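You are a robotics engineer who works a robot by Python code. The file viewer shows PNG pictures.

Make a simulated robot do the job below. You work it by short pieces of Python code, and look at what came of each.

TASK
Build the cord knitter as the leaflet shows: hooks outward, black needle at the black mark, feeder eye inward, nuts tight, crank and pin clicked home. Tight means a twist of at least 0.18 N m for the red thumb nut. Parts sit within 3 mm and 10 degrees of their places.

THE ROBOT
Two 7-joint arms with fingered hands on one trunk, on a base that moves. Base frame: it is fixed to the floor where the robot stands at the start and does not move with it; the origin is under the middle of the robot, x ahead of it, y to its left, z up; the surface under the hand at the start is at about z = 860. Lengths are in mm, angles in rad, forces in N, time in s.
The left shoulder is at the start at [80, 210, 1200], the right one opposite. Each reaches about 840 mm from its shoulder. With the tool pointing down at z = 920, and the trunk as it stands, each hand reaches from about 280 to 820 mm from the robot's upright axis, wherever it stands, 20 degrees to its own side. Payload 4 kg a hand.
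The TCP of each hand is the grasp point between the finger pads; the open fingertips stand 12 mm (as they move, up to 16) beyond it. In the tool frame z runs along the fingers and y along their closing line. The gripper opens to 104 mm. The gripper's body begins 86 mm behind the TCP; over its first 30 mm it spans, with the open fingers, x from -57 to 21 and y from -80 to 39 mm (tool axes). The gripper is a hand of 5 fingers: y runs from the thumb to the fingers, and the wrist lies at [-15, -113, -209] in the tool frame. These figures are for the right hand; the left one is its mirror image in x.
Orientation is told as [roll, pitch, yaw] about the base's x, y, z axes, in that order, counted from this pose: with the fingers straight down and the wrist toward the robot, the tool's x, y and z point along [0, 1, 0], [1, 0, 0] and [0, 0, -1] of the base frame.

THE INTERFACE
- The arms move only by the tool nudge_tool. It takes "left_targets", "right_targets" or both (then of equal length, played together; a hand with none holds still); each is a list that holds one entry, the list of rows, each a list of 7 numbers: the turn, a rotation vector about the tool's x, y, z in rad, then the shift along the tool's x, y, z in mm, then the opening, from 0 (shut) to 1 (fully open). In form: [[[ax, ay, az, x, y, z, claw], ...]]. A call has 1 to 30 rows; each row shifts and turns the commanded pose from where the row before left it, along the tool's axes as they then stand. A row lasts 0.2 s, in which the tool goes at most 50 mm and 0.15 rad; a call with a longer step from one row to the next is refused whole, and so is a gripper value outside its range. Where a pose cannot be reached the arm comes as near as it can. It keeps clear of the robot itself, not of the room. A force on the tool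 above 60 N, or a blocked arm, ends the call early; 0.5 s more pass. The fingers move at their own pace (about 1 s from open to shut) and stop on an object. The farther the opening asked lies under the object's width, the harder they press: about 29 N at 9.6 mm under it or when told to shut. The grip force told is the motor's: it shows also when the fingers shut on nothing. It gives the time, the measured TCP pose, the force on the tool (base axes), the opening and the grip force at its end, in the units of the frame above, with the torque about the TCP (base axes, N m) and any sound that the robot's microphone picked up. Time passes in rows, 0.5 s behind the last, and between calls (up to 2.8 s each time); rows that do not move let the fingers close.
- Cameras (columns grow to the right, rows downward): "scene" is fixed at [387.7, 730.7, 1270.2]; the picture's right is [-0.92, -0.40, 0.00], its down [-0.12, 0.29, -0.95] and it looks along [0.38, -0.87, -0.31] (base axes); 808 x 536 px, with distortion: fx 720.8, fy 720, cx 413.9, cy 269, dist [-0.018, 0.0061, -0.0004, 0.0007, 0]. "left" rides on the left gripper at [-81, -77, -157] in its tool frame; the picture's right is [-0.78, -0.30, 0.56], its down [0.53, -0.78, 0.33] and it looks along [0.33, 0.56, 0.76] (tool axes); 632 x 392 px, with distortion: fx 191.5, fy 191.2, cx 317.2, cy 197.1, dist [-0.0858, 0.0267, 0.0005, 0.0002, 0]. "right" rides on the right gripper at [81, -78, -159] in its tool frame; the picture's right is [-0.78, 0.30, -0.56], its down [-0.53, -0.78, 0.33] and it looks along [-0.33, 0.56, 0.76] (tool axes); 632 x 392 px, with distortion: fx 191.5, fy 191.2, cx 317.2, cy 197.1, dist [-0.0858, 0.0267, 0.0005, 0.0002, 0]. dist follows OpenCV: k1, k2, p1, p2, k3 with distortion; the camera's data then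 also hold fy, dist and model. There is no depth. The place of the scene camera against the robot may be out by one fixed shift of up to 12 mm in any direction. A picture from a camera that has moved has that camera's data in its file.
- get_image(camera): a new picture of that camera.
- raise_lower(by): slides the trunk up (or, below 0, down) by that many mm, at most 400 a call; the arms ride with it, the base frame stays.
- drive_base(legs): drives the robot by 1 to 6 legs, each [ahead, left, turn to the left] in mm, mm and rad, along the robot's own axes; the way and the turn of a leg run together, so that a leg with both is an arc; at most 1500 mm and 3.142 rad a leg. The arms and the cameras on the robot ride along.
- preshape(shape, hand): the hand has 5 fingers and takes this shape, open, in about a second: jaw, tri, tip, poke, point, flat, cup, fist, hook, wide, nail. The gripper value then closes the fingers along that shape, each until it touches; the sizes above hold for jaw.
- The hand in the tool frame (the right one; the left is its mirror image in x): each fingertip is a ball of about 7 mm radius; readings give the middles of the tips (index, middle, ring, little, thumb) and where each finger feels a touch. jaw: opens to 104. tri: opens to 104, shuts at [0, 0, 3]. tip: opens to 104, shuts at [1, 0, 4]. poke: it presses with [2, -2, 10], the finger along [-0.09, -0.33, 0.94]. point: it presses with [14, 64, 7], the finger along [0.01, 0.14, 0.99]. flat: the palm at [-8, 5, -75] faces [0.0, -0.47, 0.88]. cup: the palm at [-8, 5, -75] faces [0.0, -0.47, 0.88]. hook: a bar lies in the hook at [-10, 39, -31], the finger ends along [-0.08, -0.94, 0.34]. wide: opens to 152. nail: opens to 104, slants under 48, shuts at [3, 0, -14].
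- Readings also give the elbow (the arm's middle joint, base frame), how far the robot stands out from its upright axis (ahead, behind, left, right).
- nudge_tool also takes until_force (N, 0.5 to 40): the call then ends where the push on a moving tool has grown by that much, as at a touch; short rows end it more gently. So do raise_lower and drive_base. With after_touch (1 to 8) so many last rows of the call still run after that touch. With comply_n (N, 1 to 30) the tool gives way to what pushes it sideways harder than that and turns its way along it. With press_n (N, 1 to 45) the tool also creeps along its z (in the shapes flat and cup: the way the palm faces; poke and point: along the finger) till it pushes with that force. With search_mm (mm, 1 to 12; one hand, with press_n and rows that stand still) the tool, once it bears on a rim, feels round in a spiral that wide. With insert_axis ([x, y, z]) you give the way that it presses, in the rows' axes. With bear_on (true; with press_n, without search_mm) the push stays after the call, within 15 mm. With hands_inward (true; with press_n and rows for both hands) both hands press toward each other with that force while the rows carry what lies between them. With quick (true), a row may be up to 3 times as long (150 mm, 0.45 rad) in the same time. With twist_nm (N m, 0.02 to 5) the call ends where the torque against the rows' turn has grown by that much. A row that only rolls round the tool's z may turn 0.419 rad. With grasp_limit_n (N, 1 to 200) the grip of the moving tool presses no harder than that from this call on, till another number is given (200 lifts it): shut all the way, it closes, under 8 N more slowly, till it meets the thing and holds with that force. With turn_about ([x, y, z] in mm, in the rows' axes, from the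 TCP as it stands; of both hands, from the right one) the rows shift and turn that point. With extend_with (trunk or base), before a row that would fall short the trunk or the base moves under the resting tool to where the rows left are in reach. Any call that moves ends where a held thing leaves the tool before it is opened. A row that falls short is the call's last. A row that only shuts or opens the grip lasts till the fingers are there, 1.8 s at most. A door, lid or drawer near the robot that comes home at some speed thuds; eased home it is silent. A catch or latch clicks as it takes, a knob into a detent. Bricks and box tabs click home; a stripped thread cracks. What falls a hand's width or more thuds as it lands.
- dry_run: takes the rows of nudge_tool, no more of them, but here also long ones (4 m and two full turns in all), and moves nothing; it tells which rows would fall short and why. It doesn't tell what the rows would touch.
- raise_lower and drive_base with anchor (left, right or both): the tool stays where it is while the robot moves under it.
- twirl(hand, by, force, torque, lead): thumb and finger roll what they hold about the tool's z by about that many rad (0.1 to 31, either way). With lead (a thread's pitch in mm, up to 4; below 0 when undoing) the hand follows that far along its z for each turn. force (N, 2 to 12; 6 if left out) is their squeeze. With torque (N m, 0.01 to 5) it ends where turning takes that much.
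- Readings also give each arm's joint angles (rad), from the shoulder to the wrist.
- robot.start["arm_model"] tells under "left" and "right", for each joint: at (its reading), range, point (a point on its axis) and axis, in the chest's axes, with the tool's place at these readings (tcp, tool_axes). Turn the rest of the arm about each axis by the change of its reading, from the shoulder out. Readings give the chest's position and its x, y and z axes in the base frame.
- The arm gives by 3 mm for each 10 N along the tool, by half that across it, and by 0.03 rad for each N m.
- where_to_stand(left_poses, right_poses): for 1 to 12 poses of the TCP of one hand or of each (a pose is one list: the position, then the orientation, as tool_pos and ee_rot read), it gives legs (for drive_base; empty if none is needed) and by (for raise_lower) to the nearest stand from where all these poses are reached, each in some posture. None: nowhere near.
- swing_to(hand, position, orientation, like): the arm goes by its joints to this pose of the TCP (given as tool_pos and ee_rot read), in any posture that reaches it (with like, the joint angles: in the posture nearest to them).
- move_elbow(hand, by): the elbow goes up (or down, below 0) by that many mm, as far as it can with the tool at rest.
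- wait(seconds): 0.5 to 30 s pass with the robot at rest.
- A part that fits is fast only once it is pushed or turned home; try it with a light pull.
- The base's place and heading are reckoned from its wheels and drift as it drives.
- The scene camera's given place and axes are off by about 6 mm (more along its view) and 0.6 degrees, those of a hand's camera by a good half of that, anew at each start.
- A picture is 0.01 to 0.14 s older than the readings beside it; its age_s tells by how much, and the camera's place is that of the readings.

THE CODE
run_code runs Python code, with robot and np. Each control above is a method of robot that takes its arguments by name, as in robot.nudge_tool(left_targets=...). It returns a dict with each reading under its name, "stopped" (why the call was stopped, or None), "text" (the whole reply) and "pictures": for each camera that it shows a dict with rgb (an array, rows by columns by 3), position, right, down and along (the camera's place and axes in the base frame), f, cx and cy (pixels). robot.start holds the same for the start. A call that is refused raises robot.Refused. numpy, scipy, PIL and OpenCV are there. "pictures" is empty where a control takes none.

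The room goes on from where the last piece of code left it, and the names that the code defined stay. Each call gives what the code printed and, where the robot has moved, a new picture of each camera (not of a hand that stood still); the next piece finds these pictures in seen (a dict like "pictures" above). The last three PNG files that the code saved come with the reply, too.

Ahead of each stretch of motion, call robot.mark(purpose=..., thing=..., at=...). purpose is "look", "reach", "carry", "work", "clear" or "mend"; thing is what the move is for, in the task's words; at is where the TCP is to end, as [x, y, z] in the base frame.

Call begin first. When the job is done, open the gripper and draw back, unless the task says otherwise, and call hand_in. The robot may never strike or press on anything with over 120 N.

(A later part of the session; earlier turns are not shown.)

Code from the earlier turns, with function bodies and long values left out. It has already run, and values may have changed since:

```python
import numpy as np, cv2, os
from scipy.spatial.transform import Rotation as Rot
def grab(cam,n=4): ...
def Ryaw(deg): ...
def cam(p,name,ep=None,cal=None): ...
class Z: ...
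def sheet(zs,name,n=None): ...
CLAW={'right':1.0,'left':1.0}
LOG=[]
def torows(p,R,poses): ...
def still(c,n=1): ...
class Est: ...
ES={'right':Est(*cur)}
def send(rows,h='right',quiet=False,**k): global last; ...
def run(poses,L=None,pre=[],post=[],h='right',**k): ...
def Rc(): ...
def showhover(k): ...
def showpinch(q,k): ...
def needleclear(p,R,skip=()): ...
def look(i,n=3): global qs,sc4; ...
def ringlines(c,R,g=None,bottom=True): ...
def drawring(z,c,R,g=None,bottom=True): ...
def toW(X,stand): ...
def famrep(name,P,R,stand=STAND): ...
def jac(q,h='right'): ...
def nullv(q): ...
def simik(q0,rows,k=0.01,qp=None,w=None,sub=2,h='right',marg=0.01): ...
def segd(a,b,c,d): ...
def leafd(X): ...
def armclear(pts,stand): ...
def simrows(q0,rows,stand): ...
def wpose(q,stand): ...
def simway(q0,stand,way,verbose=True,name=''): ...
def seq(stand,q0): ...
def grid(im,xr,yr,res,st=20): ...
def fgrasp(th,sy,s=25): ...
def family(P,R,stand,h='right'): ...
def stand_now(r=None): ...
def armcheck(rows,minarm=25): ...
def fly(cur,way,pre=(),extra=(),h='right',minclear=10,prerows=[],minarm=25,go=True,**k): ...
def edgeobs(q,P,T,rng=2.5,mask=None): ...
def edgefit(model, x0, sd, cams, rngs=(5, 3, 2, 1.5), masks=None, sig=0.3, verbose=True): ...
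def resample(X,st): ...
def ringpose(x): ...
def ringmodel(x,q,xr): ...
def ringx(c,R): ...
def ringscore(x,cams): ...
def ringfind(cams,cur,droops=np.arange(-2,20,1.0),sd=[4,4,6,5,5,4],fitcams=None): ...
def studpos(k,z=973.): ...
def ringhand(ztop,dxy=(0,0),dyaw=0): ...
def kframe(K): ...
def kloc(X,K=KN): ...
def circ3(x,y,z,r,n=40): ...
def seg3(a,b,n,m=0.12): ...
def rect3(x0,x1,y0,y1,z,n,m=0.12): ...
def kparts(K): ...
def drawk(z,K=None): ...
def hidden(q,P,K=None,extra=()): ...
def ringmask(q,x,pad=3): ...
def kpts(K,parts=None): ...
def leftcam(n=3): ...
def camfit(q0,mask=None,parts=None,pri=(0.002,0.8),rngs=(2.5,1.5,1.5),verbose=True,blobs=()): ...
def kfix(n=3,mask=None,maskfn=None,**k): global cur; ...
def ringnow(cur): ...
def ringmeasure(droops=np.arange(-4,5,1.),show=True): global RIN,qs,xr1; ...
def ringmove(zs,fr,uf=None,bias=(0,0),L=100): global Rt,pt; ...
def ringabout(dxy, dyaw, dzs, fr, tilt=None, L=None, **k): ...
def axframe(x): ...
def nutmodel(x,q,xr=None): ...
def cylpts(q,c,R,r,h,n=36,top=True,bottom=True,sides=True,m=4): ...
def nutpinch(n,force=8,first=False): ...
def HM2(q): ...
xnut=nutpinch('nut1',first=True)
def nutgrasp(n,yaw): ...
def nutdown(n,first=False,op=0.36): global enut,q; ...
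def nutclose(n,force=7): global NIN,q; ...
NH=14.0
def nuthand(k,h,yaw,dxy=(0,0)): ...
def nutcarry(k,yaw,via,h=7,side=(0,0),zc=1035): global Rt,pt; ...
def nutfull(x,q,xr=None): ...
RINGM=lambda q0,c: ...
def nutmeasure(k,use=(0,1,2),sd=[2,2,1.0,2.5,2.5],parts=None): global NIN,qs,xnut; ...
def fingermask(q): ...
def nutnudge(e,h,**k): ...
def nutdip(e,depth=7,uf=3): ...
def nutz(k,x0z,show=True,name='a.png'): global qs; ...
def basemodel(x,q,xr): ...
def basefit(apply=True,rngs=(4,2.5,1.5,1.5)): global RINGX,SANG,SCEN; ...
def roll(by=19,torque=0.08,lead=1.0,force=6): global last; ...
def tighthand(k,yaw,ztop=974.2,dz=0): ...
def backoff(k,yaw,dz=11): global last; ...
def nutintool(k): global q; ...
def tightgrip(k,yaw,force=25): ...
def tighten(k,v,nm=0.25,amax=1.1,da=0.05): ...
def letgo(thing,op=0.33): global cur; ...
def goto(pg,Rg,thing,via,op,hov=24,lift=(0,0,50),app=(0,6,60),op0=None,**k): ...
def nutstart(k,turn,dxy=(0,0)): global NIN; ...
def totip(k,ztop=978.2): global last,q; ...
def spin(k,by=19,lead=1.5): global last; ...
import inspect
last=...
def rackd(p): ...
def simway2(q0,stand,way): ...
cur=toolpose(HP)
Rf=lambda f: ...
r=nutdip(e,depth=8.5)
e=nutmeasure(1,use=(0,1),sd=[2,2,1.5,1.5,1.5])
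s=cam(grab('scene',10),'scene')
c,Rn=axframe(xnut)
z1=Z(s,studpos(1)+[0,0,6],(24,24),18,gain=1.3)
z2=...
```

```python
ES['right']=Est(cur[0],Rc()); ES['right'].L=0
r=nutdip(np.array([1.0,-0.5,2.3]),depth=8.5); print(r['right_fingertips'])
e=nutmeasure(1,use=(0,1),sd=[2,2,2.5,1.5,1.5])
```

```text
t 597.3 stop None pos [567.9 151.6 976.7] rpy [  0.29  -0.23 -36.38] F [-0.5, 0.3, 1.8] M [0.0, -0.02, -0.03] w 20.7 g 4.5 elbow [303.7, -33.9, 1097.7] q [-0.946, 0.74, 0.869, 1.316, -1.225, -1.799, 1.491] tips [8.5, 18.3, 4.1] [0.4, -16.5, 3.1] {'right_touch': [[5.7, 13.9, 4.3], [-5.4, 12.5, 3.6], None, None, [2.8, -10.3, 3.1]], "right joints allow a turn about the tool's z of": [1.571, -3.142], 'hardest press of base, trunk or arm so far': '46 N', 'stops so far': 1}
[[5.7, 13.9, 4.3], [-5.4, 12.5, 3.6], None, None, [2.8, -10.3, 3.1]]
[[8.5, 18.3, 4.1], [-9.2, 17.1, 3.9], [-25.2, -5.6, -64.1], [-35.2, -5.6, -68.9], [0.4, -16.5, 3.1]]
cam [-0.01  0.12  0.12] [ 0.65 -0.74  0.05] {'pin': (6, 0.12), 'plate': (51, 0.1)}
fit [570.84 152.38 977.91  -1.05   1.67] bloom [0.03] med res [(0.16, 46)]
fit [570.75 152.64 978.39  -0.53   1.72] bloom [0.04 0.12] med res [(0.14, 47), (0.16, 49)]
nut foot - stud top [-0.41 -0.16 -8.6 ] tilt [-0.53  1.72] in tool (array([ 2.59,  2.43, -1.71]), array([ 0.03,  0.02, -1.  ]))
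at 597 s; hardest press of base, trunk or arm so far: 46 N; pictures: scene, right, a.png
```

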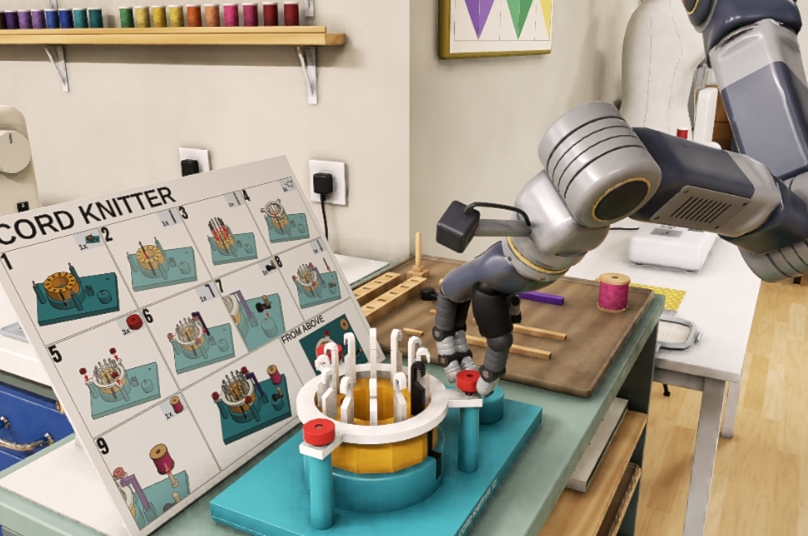

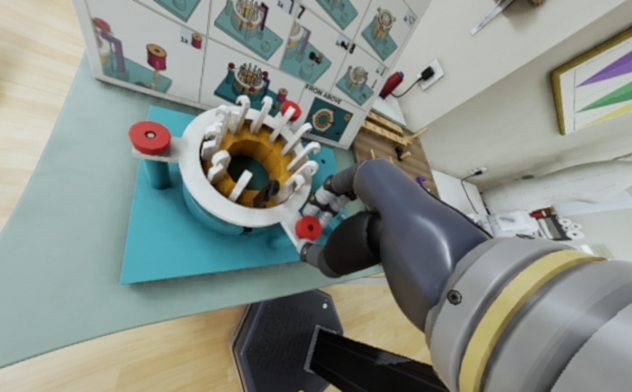

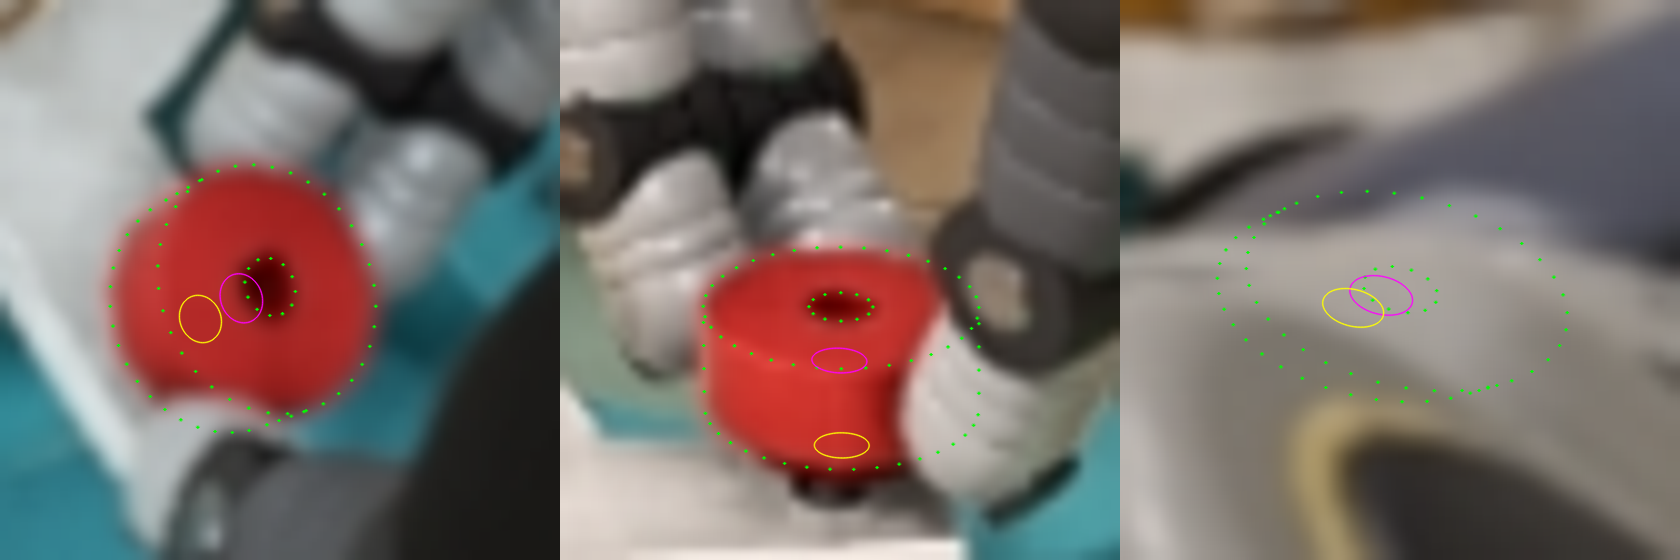

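```python
print(robot.dry_run(right_targets=[[[0,0,0.132,0,0,0,0]]*5])['text'])
nutstart(1,0.62); print(last.get('right_touch'),last['right_fingertips'])
```

```text
every row is in reach
right fingertips at the last pose, as now bent (base frame): [[580.0, 136.0, 972.0], [563.0, 133.0, 972.0], [542.0, 149.0, 1040.0], [531.0, 147.0, 1045.0], [563.0, 167.0, 973.0]]
arm: err 0.0 clear 94 (needles) lim 0.02 elbow [ 326.   21. 1152.] q [-0.78  0.96  0.97  1.01 -1.31 -1.99  2.04]
t 598.9 stop None pos [568.2 154.2 975.7] rpy [  0.11  -0.11 -71.68] F [-0.3, 1.4, 3.5] M [-0.03, -0.02, 0.0] w 20.6 g 6.7 elbow [330.2, 18.6, 1144.3] q [-0.763, 0.955, 0.944, 0.99, -1.293, -2.0, 2.051] tips [8.8, 18.7, 3.6] [-0.4, -15.6, 1.6] {'right_touch': [[6.5, 15.3, 3.5], [-5.6, 12.9, 3.7], None, None, [2.3, -10.0, 1.5]], "right joints allow a turn about the tool's z of": [1.047, -5.76], 'hardest press of base, trunk or arm so far': '46 N', 'stops so far': 1}
cam [0.13 0.03 0.03] [-0.12 -0.26  0.61] {'boss': (12, 0.58), 'pin': (5, 0.06), 'plate': (71, 0.09)}
fit [570.12 152.12 977.3   -0.67   0.7 ] bloom [0.06] med res [(0.05, 44)]
fit [570.36 152.69 978.25  -0.73   0.84] bloom [0.1  0.12] med res [(0.07, 44), (0.1, 21)]
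nut foot - stud top [-0.58 -0.17 -8.75] tilt [-0.73  0.84] in tool (array([ 2.94,  2.33, -2.45]), array([ 0.02, -0.  , -1.  ]))
[566.85 153.97 975.77] -0.9006758538400845
[[6.5, 15.3, 3.5], [-5.6, 12.9, 3.7], None, None, [2.3, -10.0, 1.5]] [[8.8, 18.7, 3.6], [-9.2, 17.1, 3.9], [-24.8, -4.5, -65.2], [-36.9, -5.1, -70.0], [-0.4, -15.6, 1.6]]
at 599 s; hardest press of base, trunk or arm so far: 46 N; pictures: scene, right, a.png
```

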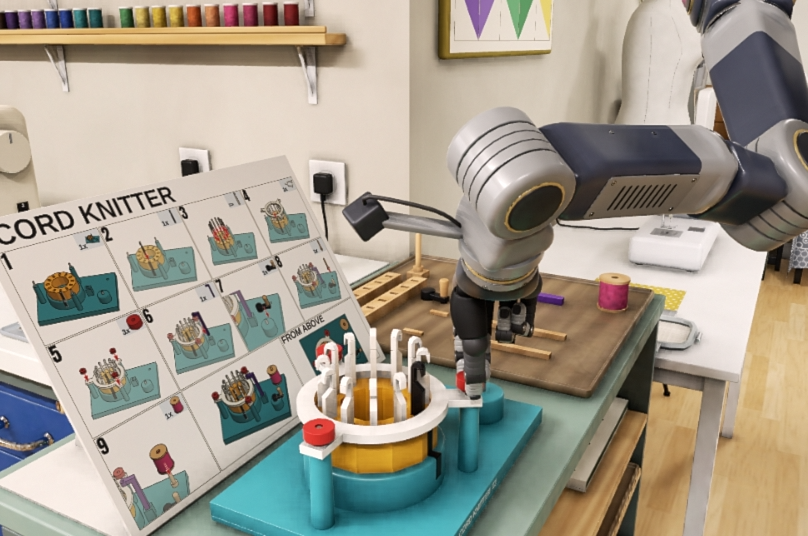

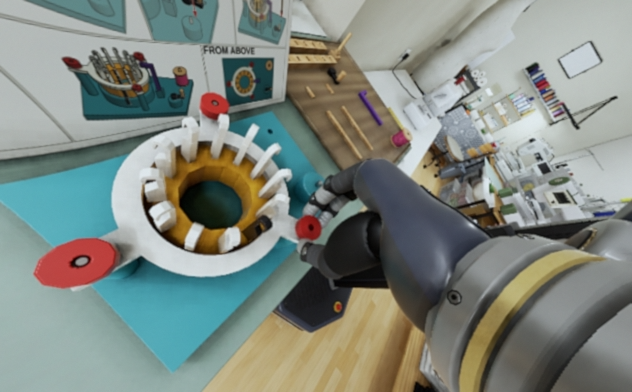

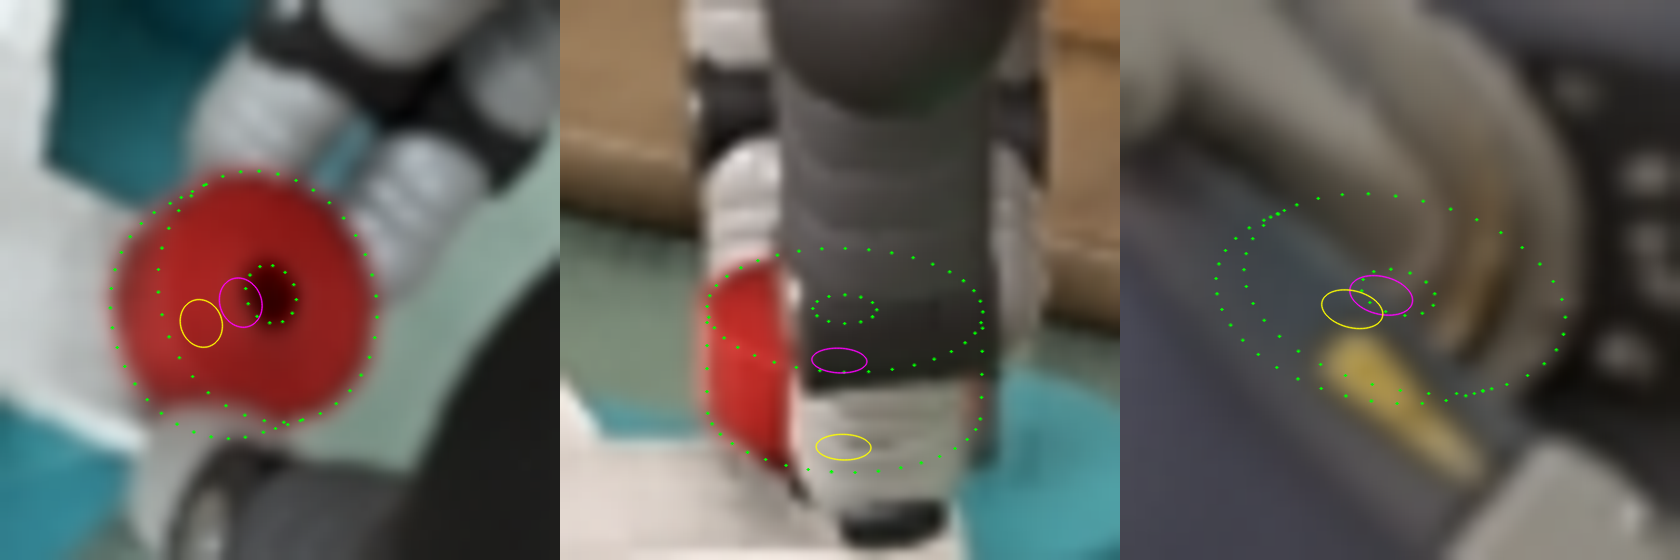

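```python
for e_ in LOG[-60:]:
    if len(e_)==3 and isinstance(e_[2],dict) and 393<e_[2]['t']<402: print(e_[2]['t'],np.degrees(e_[2]['right_ee_rot']),e_[2]['stopped'])
k=1; ztop=978.2
robot.mark(purpose='reach',thing='red thumb nut',at=(studpos(1,977)).tolist())
p,R=cur[0],Rc(); ES['right']=Est(p,R); ES['right'].L=0
Rt=Ryaw(-50); rv=Rot.from_matrix(R.T@Rt).as_rotvec(); Rf=lambda f:R@Rot.from_rotvec(f*rv).as_matrix()
pc=studpos(1,ztop-1.3)-Rt@[0.4,-0.6,0]; d=pc-p; d[2]=0
poses=[(p+[0,0,0.5],R,0.33),(p+0.3*d+[0,0,3],Rf(0.2),0.5),(p+0.7*d+[0,0,7],Rf(0.55),0.7),(p+d+[0,0,9.5],Rf(0.88),0.85),(p+d+[0,0,10],Rt,0.9)]
rows=torows(p,R,poses); armcheck(rows); r=send(rows); print(r.get('right_touch'))
r=robot.preshape(shape='tip',hand='right'); last=r; CLAW['right']=1.0
basefit(); q=kfix(3,maskfn=RINGM,verbose=False); s=cam(grab('scene',4),'scene')
x=edgefit(nutmodel,np.r_[studpos(k,ztop),0,0],[1,1,0.6,0.1,0.1],[q,s],rngs=(2.5,1.5,1.2))
xs=edgefit(nutmodel,np.r_[studpos(k,ztop),0,0],[0.3,0.3,2,0.1,0.1],[s],rngs=(2.5,1.5,1.2)); print(cur[0],studpos(1))
sheet([Z(q_,studpos(k)+[0,0,2],(28,28),10).dot(nutmodel(x,q_)[0],(0,255,0),1) for q_ in (q,s)],'a.png')
```

```text
393.9 [-0.06  0.06 79.98] None
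396.0 [ 0.    0.06 79.87] None
400.5 [ 0.11  0.   47.78] stopped in row 12 (right hand): the torque grew by the amount asked; the commanded pose is now the measured one
arm: err 0.0 clear 95 (needles) lim 0.01 elbow [ 311.   -7. 1125.] q [-0.87  0.84  0.88  1.2  -1.28 -1.9   1.67]
t 601.2 stop None pos [571.9 153.5 986.1] rpy [  0.11  -0.06 -50.02] F [-0.3, -0.3, -0.8] M [0.03, 0.0, -0.01] w 93.2 g 0.0 elbow [289.2, 1.4, 1136.4] q [-0.934, 0.915, 1.052, 1.201, -1.419, -1.808, 1.649] tips [9.1, 52.9, 4.5] [0.6, -54.7, 2.8] {"right joints allow a turn about the tool's z of": [1.396, -3.316], 'hardest press of base, trunk or arm so far': '46 N', 'stops so far': 1}
None
fit [650.42 189.5   84.83] bloom [-0.08  0.08] med res [(0.06, 63), (0.19, 54)]
base now [650.42 189.55  84.84] change [ 0.01 -0.02 -0.01] total [-0.18 -2.65 -0.91]
fit [570.73 152.69 978.44  -0.03  -0.02] bloom [-0.05  0.03] med res [(0.16, 66), (0.21, 67)]
fit [570.67 152.63 978.43  -0.02  -0.02] bloom [0.02] med res [(0.21, 67)]
[570.55 152.16 985.42] [570.74 152.67 973.  ]
at 611 s; hardest press of base, trunk or arm so far: 46 N; pictures: scene, right, a.png
```

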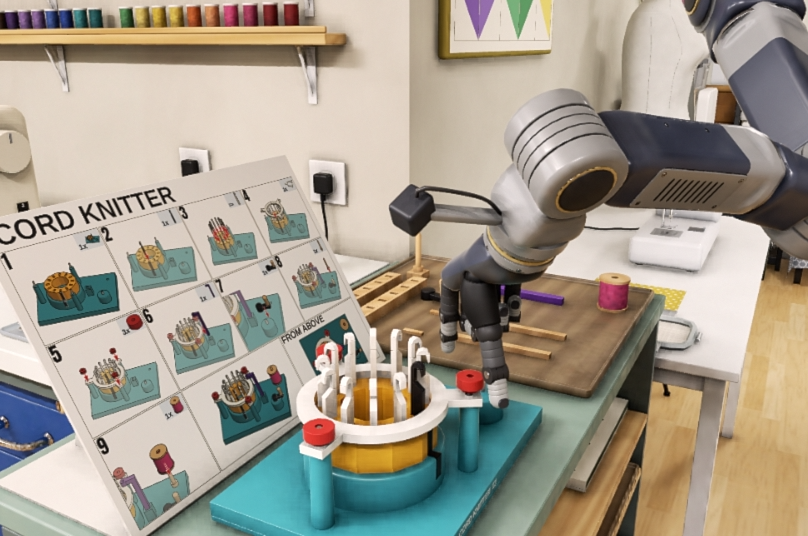

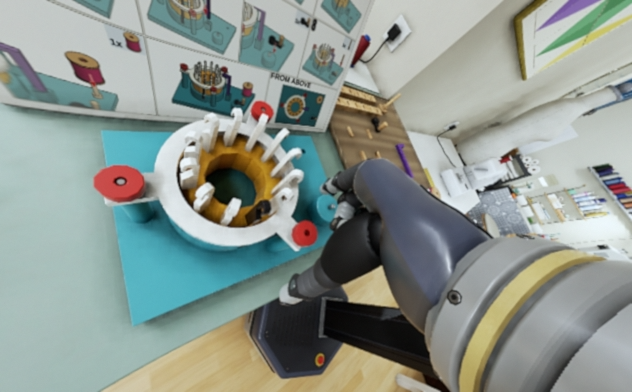

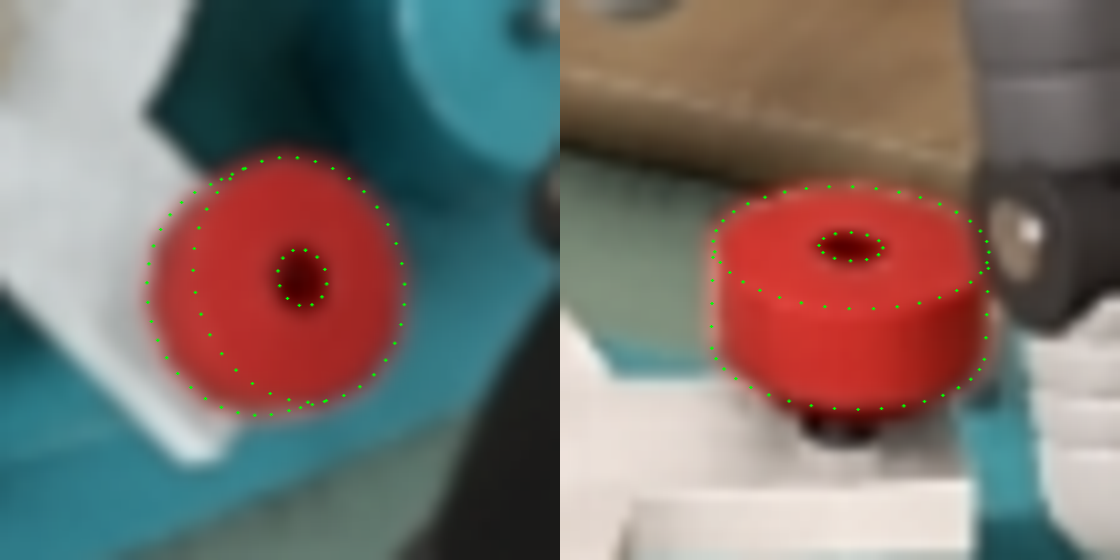

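```python
xs0=edgefit(nutmodel,np.r_[studpos(0,974.2),0,0],[0.3,0.3,2,0.1,0.1],[s],rngs=(2.5,1.5,1.2))
p,R=ES['right'].base(10); d=x[:3]-R@[0.4,-0.6,-1.3]-p; print(d)
r=run([(p+d*a,R,c) for a,c in((0.25,0.75),(0.6,0.5),(0.9,0.33),(1,0.31))],L=10)
xa=nutz(k,ztop); print(cur[1].T@(x[:3]-cur[0]), r.get('right_touch'), r['right_fingertips'])
```

```text
fit [658.33 277.04 973.84  -0.02  -0.01] bloom [-0.26] med res [(0.21, 73)]
[ 0.05 -0.2  -8.48]
t 614.8 stop None pos [571.3 151.5 976.8] rpy [  0.06   0.   -50.02] F [0.7, -0.8, 0.0] M [0.01, 0.02, -0.02] w 31.4 g 0.0 elbow [293.0, -2.7, 1137.9] q [-0.934, 0.899, 1.059, 1.189, -1.407, -1.794, 1.669] tips [1.2, 22.0, 3.8] [0.1, -23.4, 3.2] {"right joints allow a turn about the tool's z of": [1.396, -3.316], 'hardest press of base, trunk or arm so far': '46 N', 'stops so far': 1}
fit [570.81 152.67 977.97  -0.05   0.  ] bloom [-0.02] med res [(0.2, 64)]
nut top z 977.97 in tool [ 0.51 -1.16 -2.2 ] hand [571.17 151.46 975.76]
[ 0.46 -1.23 -2.67] None [[1.2, 22.0, 3.8], [-9.1, -4.4, -47.0], [-24.6, -7.2, -54.1], [-36.6, -8.2, -61.6], [0.1, -23.4, 3.2]]
at 615 s; hardest press of base, trunk or arm so far: 46 N; pictures: scene, right, a.png
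```

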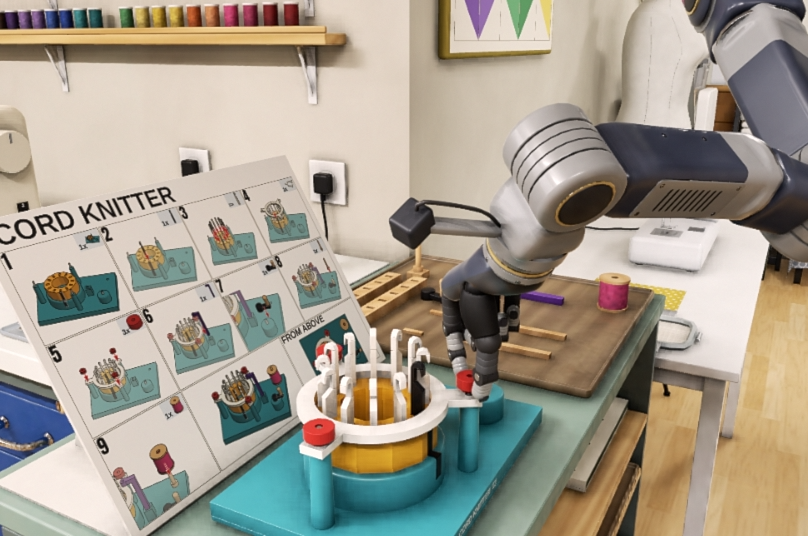

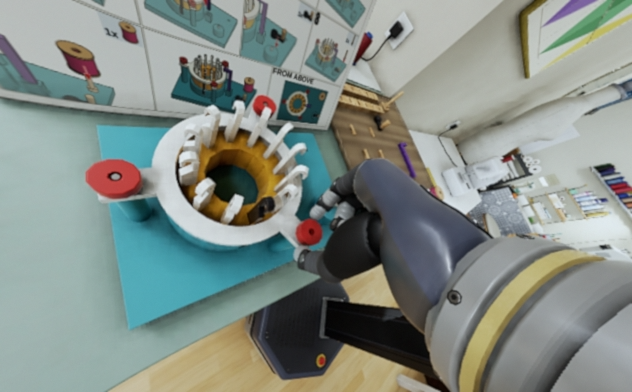

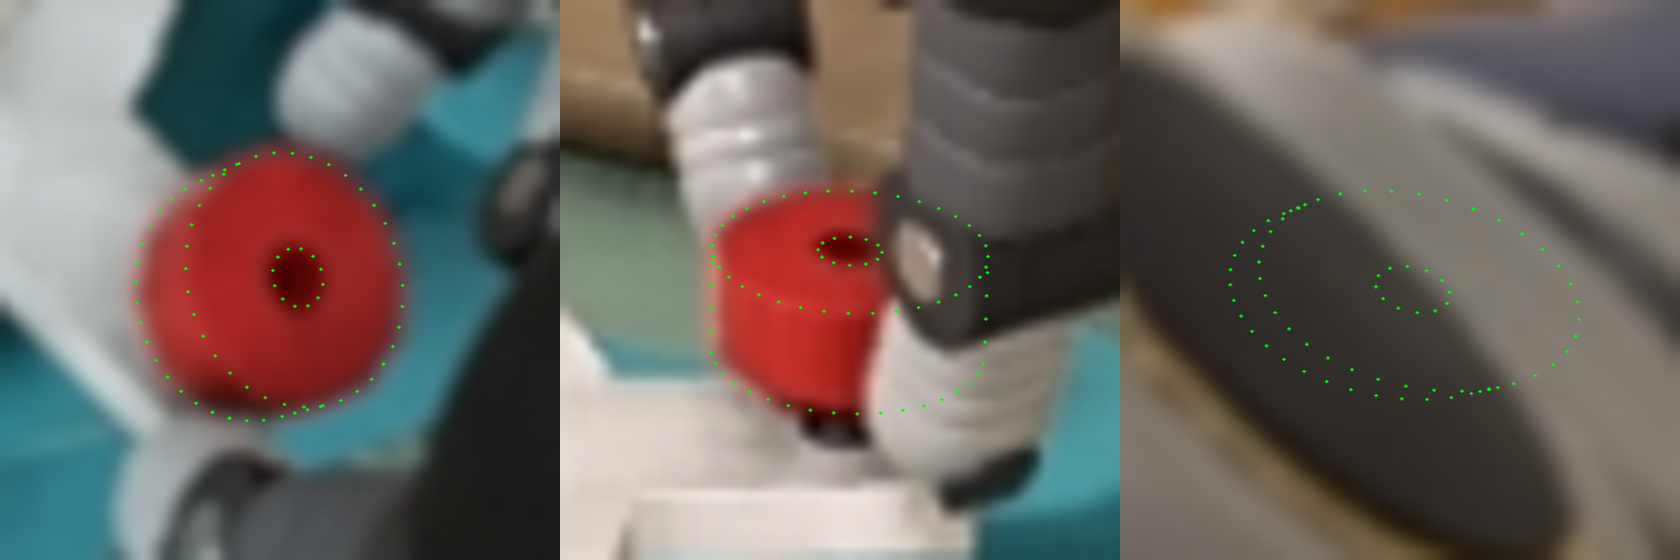

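```python
xa=spin(1,by=18.2,lead=1.25)
s=cam(grab('scene',6),'scene'); xs=edgefit(nutmodel,np.r_[studpos(1,974.5),0,0],[0.2,0.2,2,0.1,0.1],[s],rngs=(2.5,1.5,1.2),masks=[fingermask(s)]); print(last['right_fingertips'],last['right_contact_force'])
```

```text
t 668.5 stopped None [571.4, 152.2, 972.8] [  0.06   0.   -50.02] 27.2 : 1
fingers rolled: 18.186
strokes: 26
fit [650.44 189.56  84.82] bloom [-0.06  0.16] med res [(0.05, 71), (0.19, 58)]
base now [650.45 189.61  84.83] change [ 0.03  0.06 -0.01] total [-0.15 -2.59 -0.92]
fit [570.79 152.74 974.08  -0.04   0.03] bloom [0.01] med res [(0.21, 61)]
nut top z 974.08 in tool [ 0.57 -1.33 -1.74] hand [571.21 151.36 972.34]
fit [570.53 152.66 974.74  -0.01   0.01] bloom [-0.01] med res [(0.26, 44)]
[[6.3, 20.5, 3.4], [-9.2, -3.7, -50.8], [-26.0, -7.3, -57.8], [-36.6, -8.0, -64.3], [-6.9, -20.6, 3.1]] [0.0, 0.1, -0.3]
at 669 s; hardest press of base, trunk or arm so far: 46 N; pictures: scene, right, a.png
```

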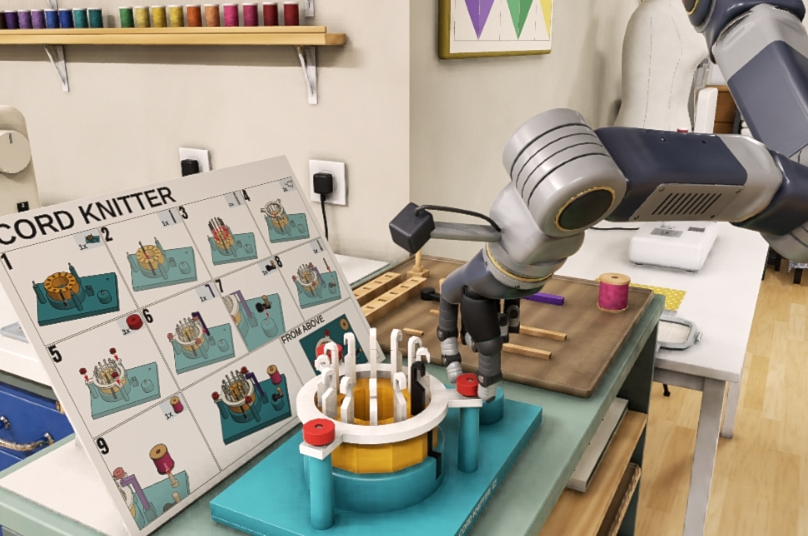

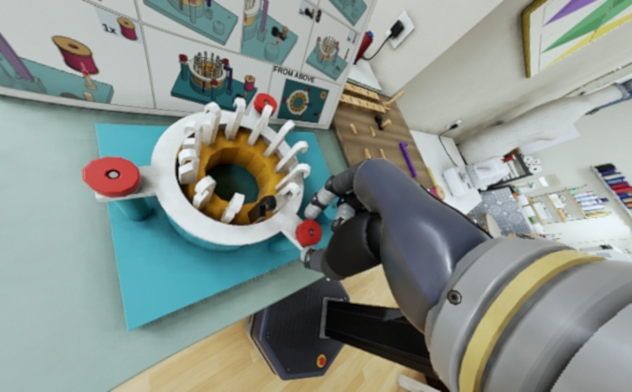

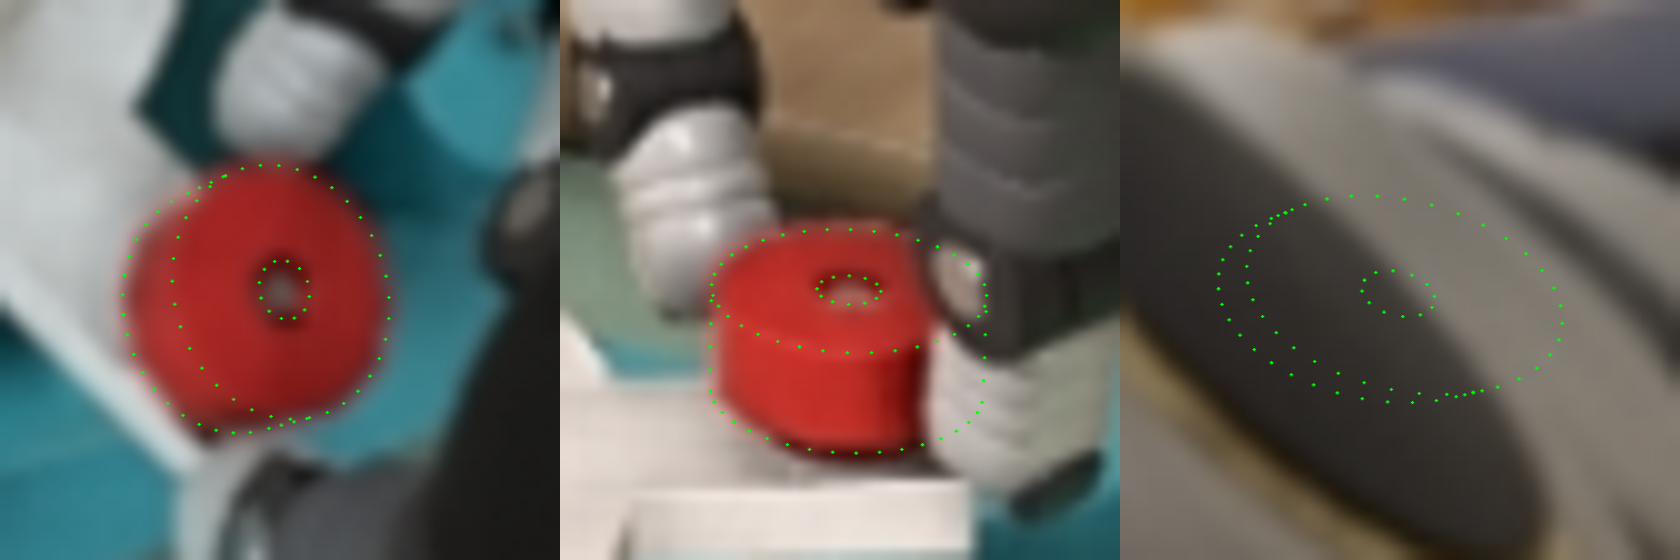

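```python
backoff(1,-43); basefit(); 
robot.mark(purpose='reach',thing='red thumb nut',at=tighthand(1,-36)[0].tolist())
q=kfix(3,maskfn=RINGM,verbose=False)
s=cam(grab('scene',6),'scene'); xs=edgefit(nutmodel,np.r_[studpos(1,974.5),0,0],[0.2,0.2,2,0.1,0.1],[s],rngs=(2.5,1.5,1.2))
sheet([Z(s,studpos(k_,970),(24,24),16,gain=1.3) for k_ in (0,1)],'b.png')
def tighthand(k,yaw,ztop=974.5,dz=0):
    R=Ryaw(yaw); return studpos(k,ztop-1.0+dz)-R@[0.2,-0.8,0],R
v=tightgrip(1,-36); print(last['right_contact_force'],last['right_moment'],last.get('right_touch'))
s=cam(grab('scene',4),'scene'); sheet([Z(s,studpos(1),(45,45),7),Z(q,studpos(1),(45,45),7)],'a.png')
```

```text
1 rows; leaflet clearance 212; every row is in reach
arm: err 0.0 clear 113 (needles) lim 0.24 elbow [ 286.   -8. 1133.] q [-0.97  0.87  1.04  1.26 -1.39 -1.76  1.54]
None None
t 670.3 stop None pos [572.4 152.7 983.6] rpy [  0.    -0.11 -42.8 ] F [1.0, -0.1, 0.9] M [0.0, 0.04, 0.03] w 96.6 g 0.0 elbow [290.1, -11.6, 1128.3] q [-0.965, 0.869, 1.037, 1.258, -1.388, -1.763, 1.541] tips [9.3, 57.9, 3.6] [0.4, -59.0, 1.1] {'hardest press of base, trunk or arm so far': '46 N', 'stops so far': 1}
fit [650.44 189.61  84.8 ] bloom [-0.05  0.11] med res [(0.06, 63), (0.18, 52)]
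base now [650.44 189.65  84.81] change [-0.01  0.04 -0.02] total [-0.16 -2.55 -0.94]
fit [570.51 152.73 974.82  -0.02  -0.01] bloom [-0.04] med res [(0.19, 70)]
None None
fit [570.73 152.75 974.22  -0.01  -0.  ] bloom [-0.08] med res [(0.23, 67)]
nut top in tool [ 0.43 -0.23 -1.  ]
t 683.1 stop None pos [569.4 152.3 974. ] rpy [ -0.23   0.11 -36.04] F [-4.0, 0.7, -0.7] M [-0.02, -0.02, 0.0] w 20.8 g 24.8 elbow [284.8, -20.0, 1115.3] q [-1.004, 0.813, 1.035, 1.306, -1.337, -1.707, 1.454] tips [9.3, 16.1, 3.2] [0.3, -16.3, 2.2] {'left_mean force': [-0.09, -0.25, -0.07], 'right_mean force': [-3.67, 1.44, -0.18], 'right_touch': [[8.2, 11.5, 2.9], [-7.6, 10.8, 3.3], None, None, [0.2, -11.1, 2.4]], "right joints allow a turn about the tool's z of": [1.571, -3.142], 'hardest press of base, trunk or arm so far': '46 N', 'stops so far': 1}
[[9.3, 16.1, 3.2], [-9.1, 14.3, 1.2], [-25.2, -6.1, -63.8], [-35.8, -6.3, -68.4], [0.3, -16.3, 2.2]]
fit [570.45 153.04 974.19  -0.     0.01] bloom [0.14] med res [(0.17, 38)]
nut top in tool [ 0.46  0.51 -0.35]
[-4.0, 0.7, -0.7] [-0.02, -0.02, 0.0] [[8.2, 11.5, 2.9], [-7.6, 10.8, 3.3], None, None, [0.2, -11.1, 2.4]]
at 683 s; hardest press of base, trunk or arm so far: 46 N; pictures: scene, right, b.png, a.png
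```

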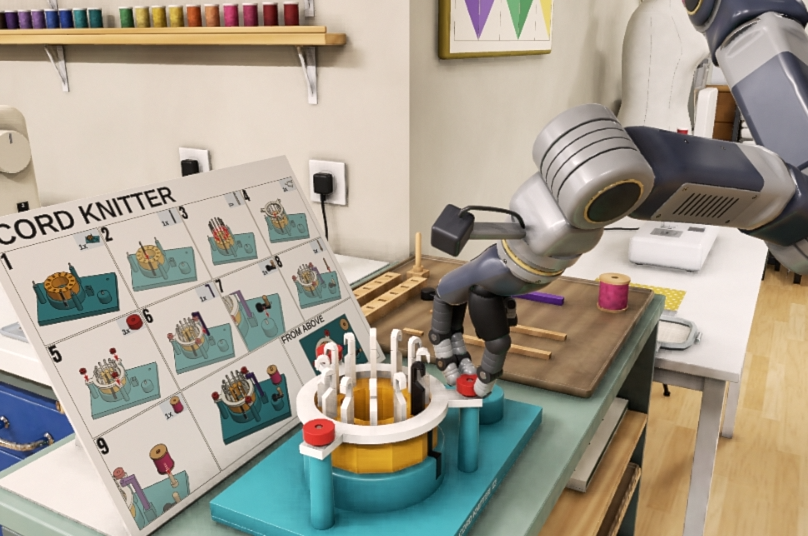

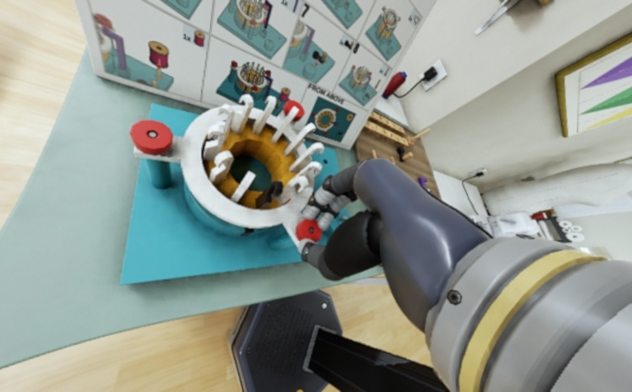

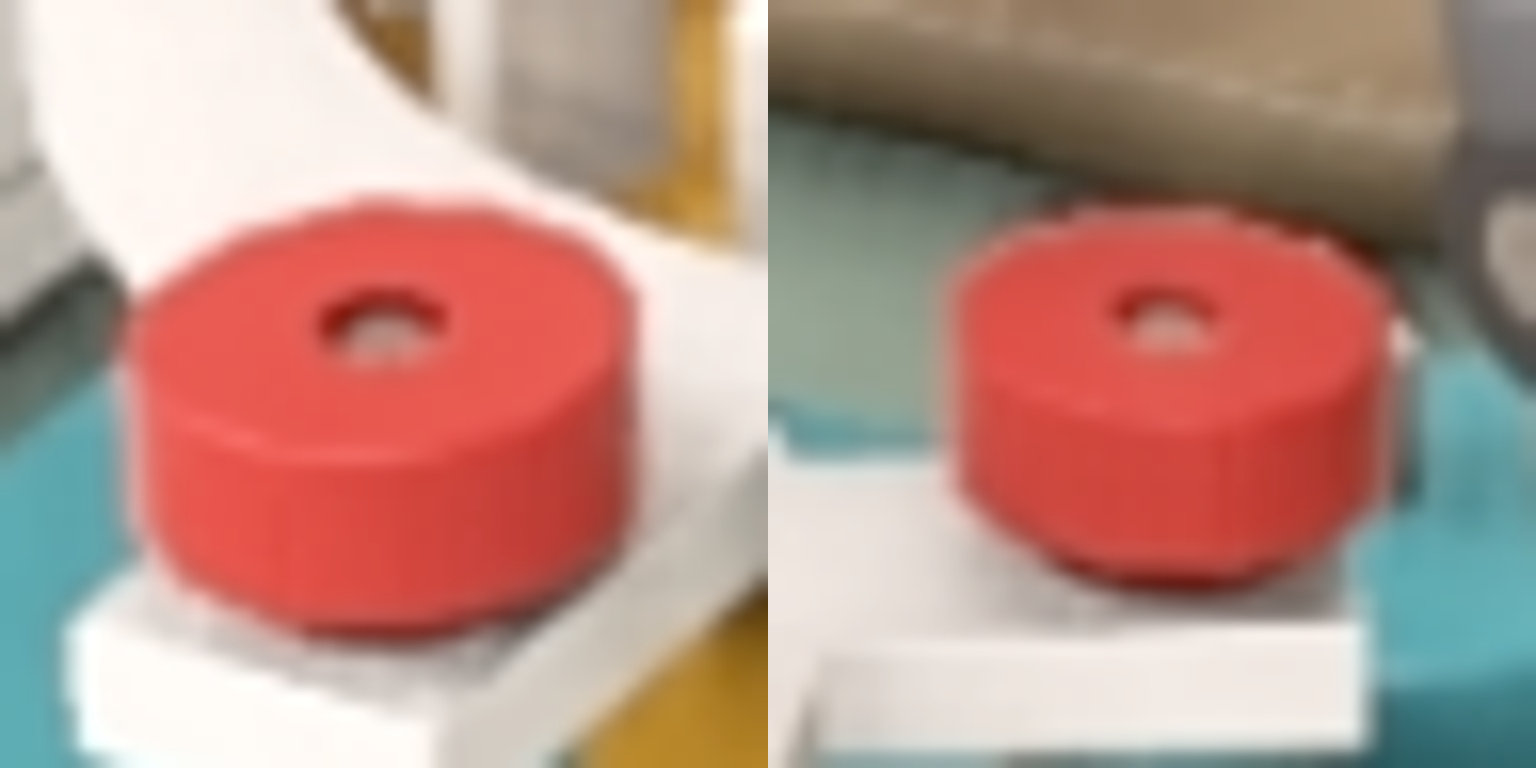

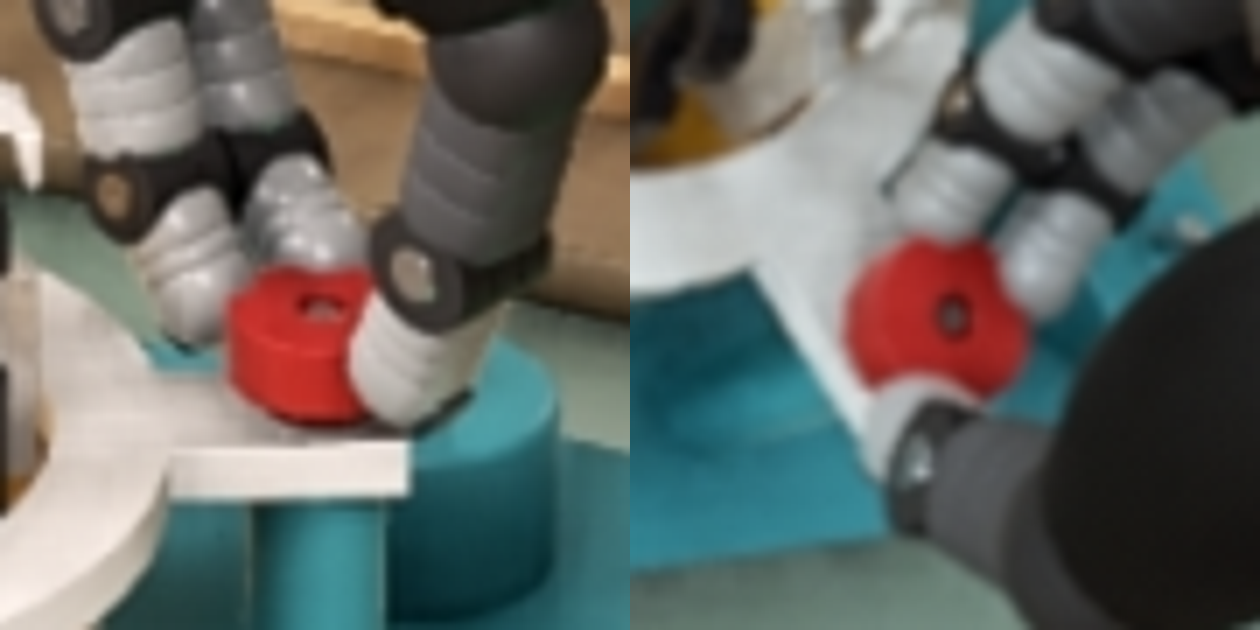

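```python
def tighten(k,v,nm=0.25,amax=1.1,da=0.05,sh=(0,0,0)):
    robot.mark(purpose='work',thing='red thumb nut',at=cur[0].tolist())
    y0=last['right_ee_rot'][2]; rows=[[0,0,da,0,0,0,0.0] for _ in range(int(round(amax/da)))]
    rows[0][3:6]=[float(a) for a in sh]
    if not armcheck(rows): raise RuntimeError('arm')
    t=robot.dry_run(right_targets=[rows])['text'].split('\n')[0]; print(t)
    if 'every row' not in t: raise RuntimeError('reach')
    r=send(rows,twist_nm=nm,turn_about=[float(v[0]-sh[0]),float(v[1]-sh[1]),0.0]); print('turned %.2f rad'%(y0-r['right_ee_rot'][2])); return r
r=tighten(1,v[:2],nm=0.25,amax=1.2,sh=(-0.2,-0.8,0.3)); print(r['right_contact_force'],r['right_moment'],r.get('right_touch'))
```

```text
arm: err 0.0 clear 71 (needles) lim 0.01 elbow [ 359.   64. 1220.] q [-0.62  1.19  1.37  0.77 -1.5  -2.    2.57]
every row is in reach
t 690.0 stop None pos [572.8 153.8 973.5] rpy [  -0.11    0.06 -104.45] F [-0.8, 0.2, 0.8] M [-0.02, -0.04, 0.16] w 20.0 g 24.8 elbow [362.5, 64.1, 1220.2] q [-0.62, 1.213, 1.407, 0.766, -1.543, -1.976, 2.562] tips [8.4, 14.9, 2.7] [7.1, -13.2, 1.5] {'right_touch': [[5.8, 10.7, 3.7], [-9.0, 10.6, 1.9], None, None, [6.2, -9.2, 0.9]], "right joints allow a turn about the tool's z of": [0.349, -4.189], 'hardest press of base, trunk or arm so far': '46 N', 'stops so far': 1}
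turned 1.19 rad
[-0.8, 0.2, 0.8] [-0.02, -0.04, 0.16] [[5.8, 10.7, 3.7], [-9.0, 10.6, 1.9], None, None, [6.2, -9.2, 0.9]]
at 690 s; hardest press of base, trunk or arm so far: 46 N; pictures: scene, right
```

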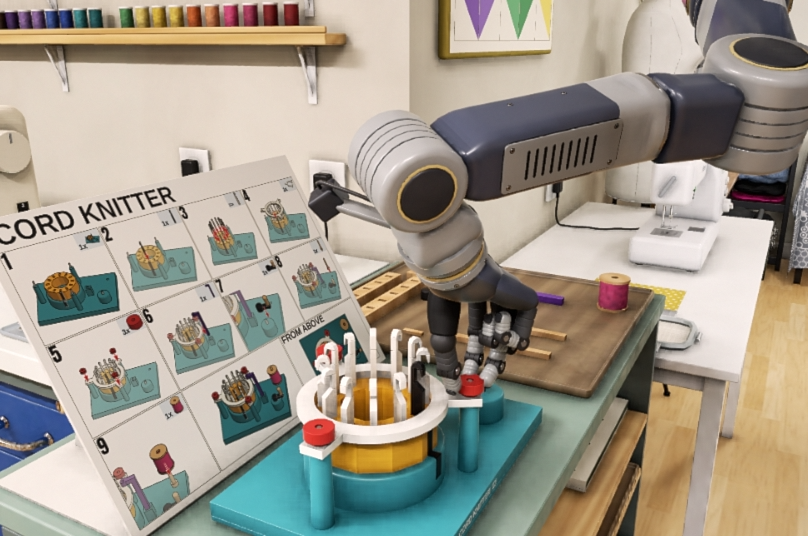

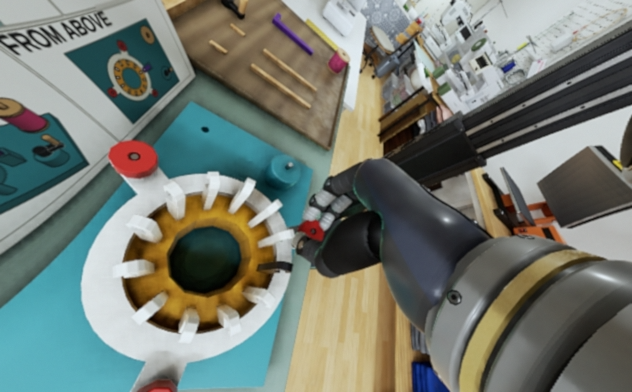

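```python
basefit(); v=nutintool(1); print(cur)
s=cam(grab('scene',4),'scene'); sheet([Z(s,studpos(1)+[15,5,15],(55,55),7),Z(q,studpos(1),(55,55),7)],'a.png')
```

```text
fit [650.45 189.58  84.81] bloom [-0.06 -0.04] med res [(0.07, 72), (0.25, 45)]
base now [650.45 189.62  84.82] change [ 0.01 -0.03  0.01] total [-0.15 -2.58 -0.93]
fit [570.73 153.22 974.2    0.     0.  ] bloom [0.08] med res [(0.21, 17)]
nut top in tool [-1.64  0.84 -0.43]
(array([572.53, 153.62, 973.76]), array([[ 0.97, -0.25, -0.  ],
       [-0.25, -0.97,  0.  ],
       [-0.  , -0.  , -1.  ]]))
at 690 s; hardest press of base, trunk or arm so far: 46 N; pictures: a.png
```

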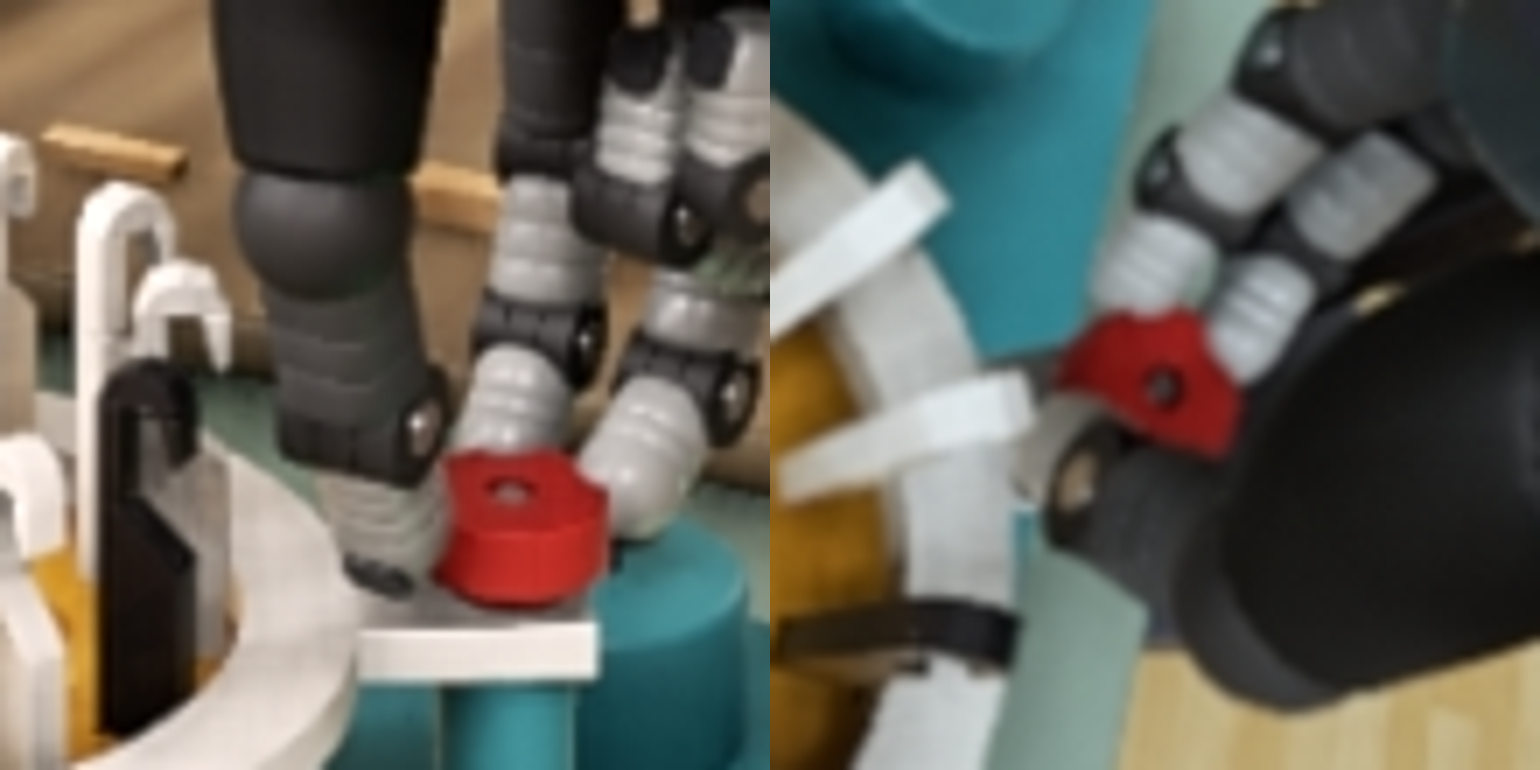

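```python
ES['right']=Est(cur[0],Rc()); ES['right'].L=0; p,R=ES['right'].base(0)
Rt=Ryaw(-58); pt=studpos(1,973.3)-Rt@[0.2,-0.2,0]; rv=Rot.from_matrix(R.T@Rt).as_rotvec(); Rf=lambda f:R@Rot.from_rotvec(f*rv).as_matrix()
robot.mark(purpose='reach',thing='red thumb nut',at=pt.tolist())
poses=[(p+(pt-p)*a,Rf(f),0.32) for a,f in((0.5,0.12),(0.9,0.3),(1,0.48),(1,0.66),(1,0.84),(1,0.95),(1,1))]
rows=still(0.32)+torows(p,R,poses); armcheck(rows); r=send(rows); print(r.get('right_touch'))
v=nutintool(1); d=v-[0.2,-0.2,-1.0]
assert np.abs(d).max()<3.5
rows=[[0,0,0,*map(float,0.9*d),0.28]] if np.abs(d).max()>0.6 else []
r=send(rows+still(0.0)*3,grasp_limit_n=25); print(r['right_fingertips']); v=nutintool(1)
```

```text
arm: err 0.0 clear 70 (needles) lim 0.03 elbow [ 281.   26. 1177.] q [-0.94  1.04  1.28  1.11 -1.6  -1.73  1.79]
t 692.7 stop None pos [570.7 153.9 973.3] rpy [  0.     0.11 -57.98] F [0.4, 0.4, -0.2] M [-0.01, 0.0, -0.06] w 34.1 g 0.1 elbow [275.2, 33.5, 1187.1] q [-0.949, 1.094, 1.37, 1.108, -1.682, -1.681, 1.801] tips [9.0, 23.9, 4.3] [0.4, -24.8, 3.2] {"right joints allow a turn about the tool's z of": [1.222, -3.491], 'hardest press of base, trunk or arm so far': '46 N', 'stops so far': 1}
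None
fit [570.93 152.38 974.21  -0.     0.01] bloom [0.02] med res [(0.17, 68)]
nut top in tool [ 0.12  0.65 -0.99]
t 695.0 stop None pos [570.6 152.  974.6] rpy [  0.     0.11 -57.98] F [0.8, -1.6, -0.7] M [-0.04, -0.04, 0.11] w 14.8 g 24.7 elbow [275.7, 32.4, 1186.5] q [-0.953, 1.094, 1.37, 1.114, -1.682, -1.681, 1.799] tips [8.9, 14.1, 3.8] [-1.5, -18.0, 1.5] {'left_mean force': [-0.27, 0.07, -0.14], 'right_mean force': [0.3, -1.18, -0.25], 'right_touch': [[6.9, 10.2, 3.8], [-7.9, 9.2, 4.6], None, None, [1.3, -13.1, 2.5]], "right joints allow a turn about the tool's z of": [1.222, -3.491], 'hardest press of base, trunk or arm so far': '46 N', 'stops so far': 1}
[[8.9, 14.1, 3.8], [-9.5, 13.2, 3.9], [-24.6, -6.9, -63.2], [-36.4, -7.2, -68.1], [-1.5, -18.0, 1.5]]
fit [570.33 153.07 974.18   0.     0.  ] bloom [0.12] med res [(0.11, 42)]
nut top in tool [ 0.92 -0.94 -0.65]
at 695 s; hardest press of base, trunk or arm so far: 46 N; pictures: scene, right
```

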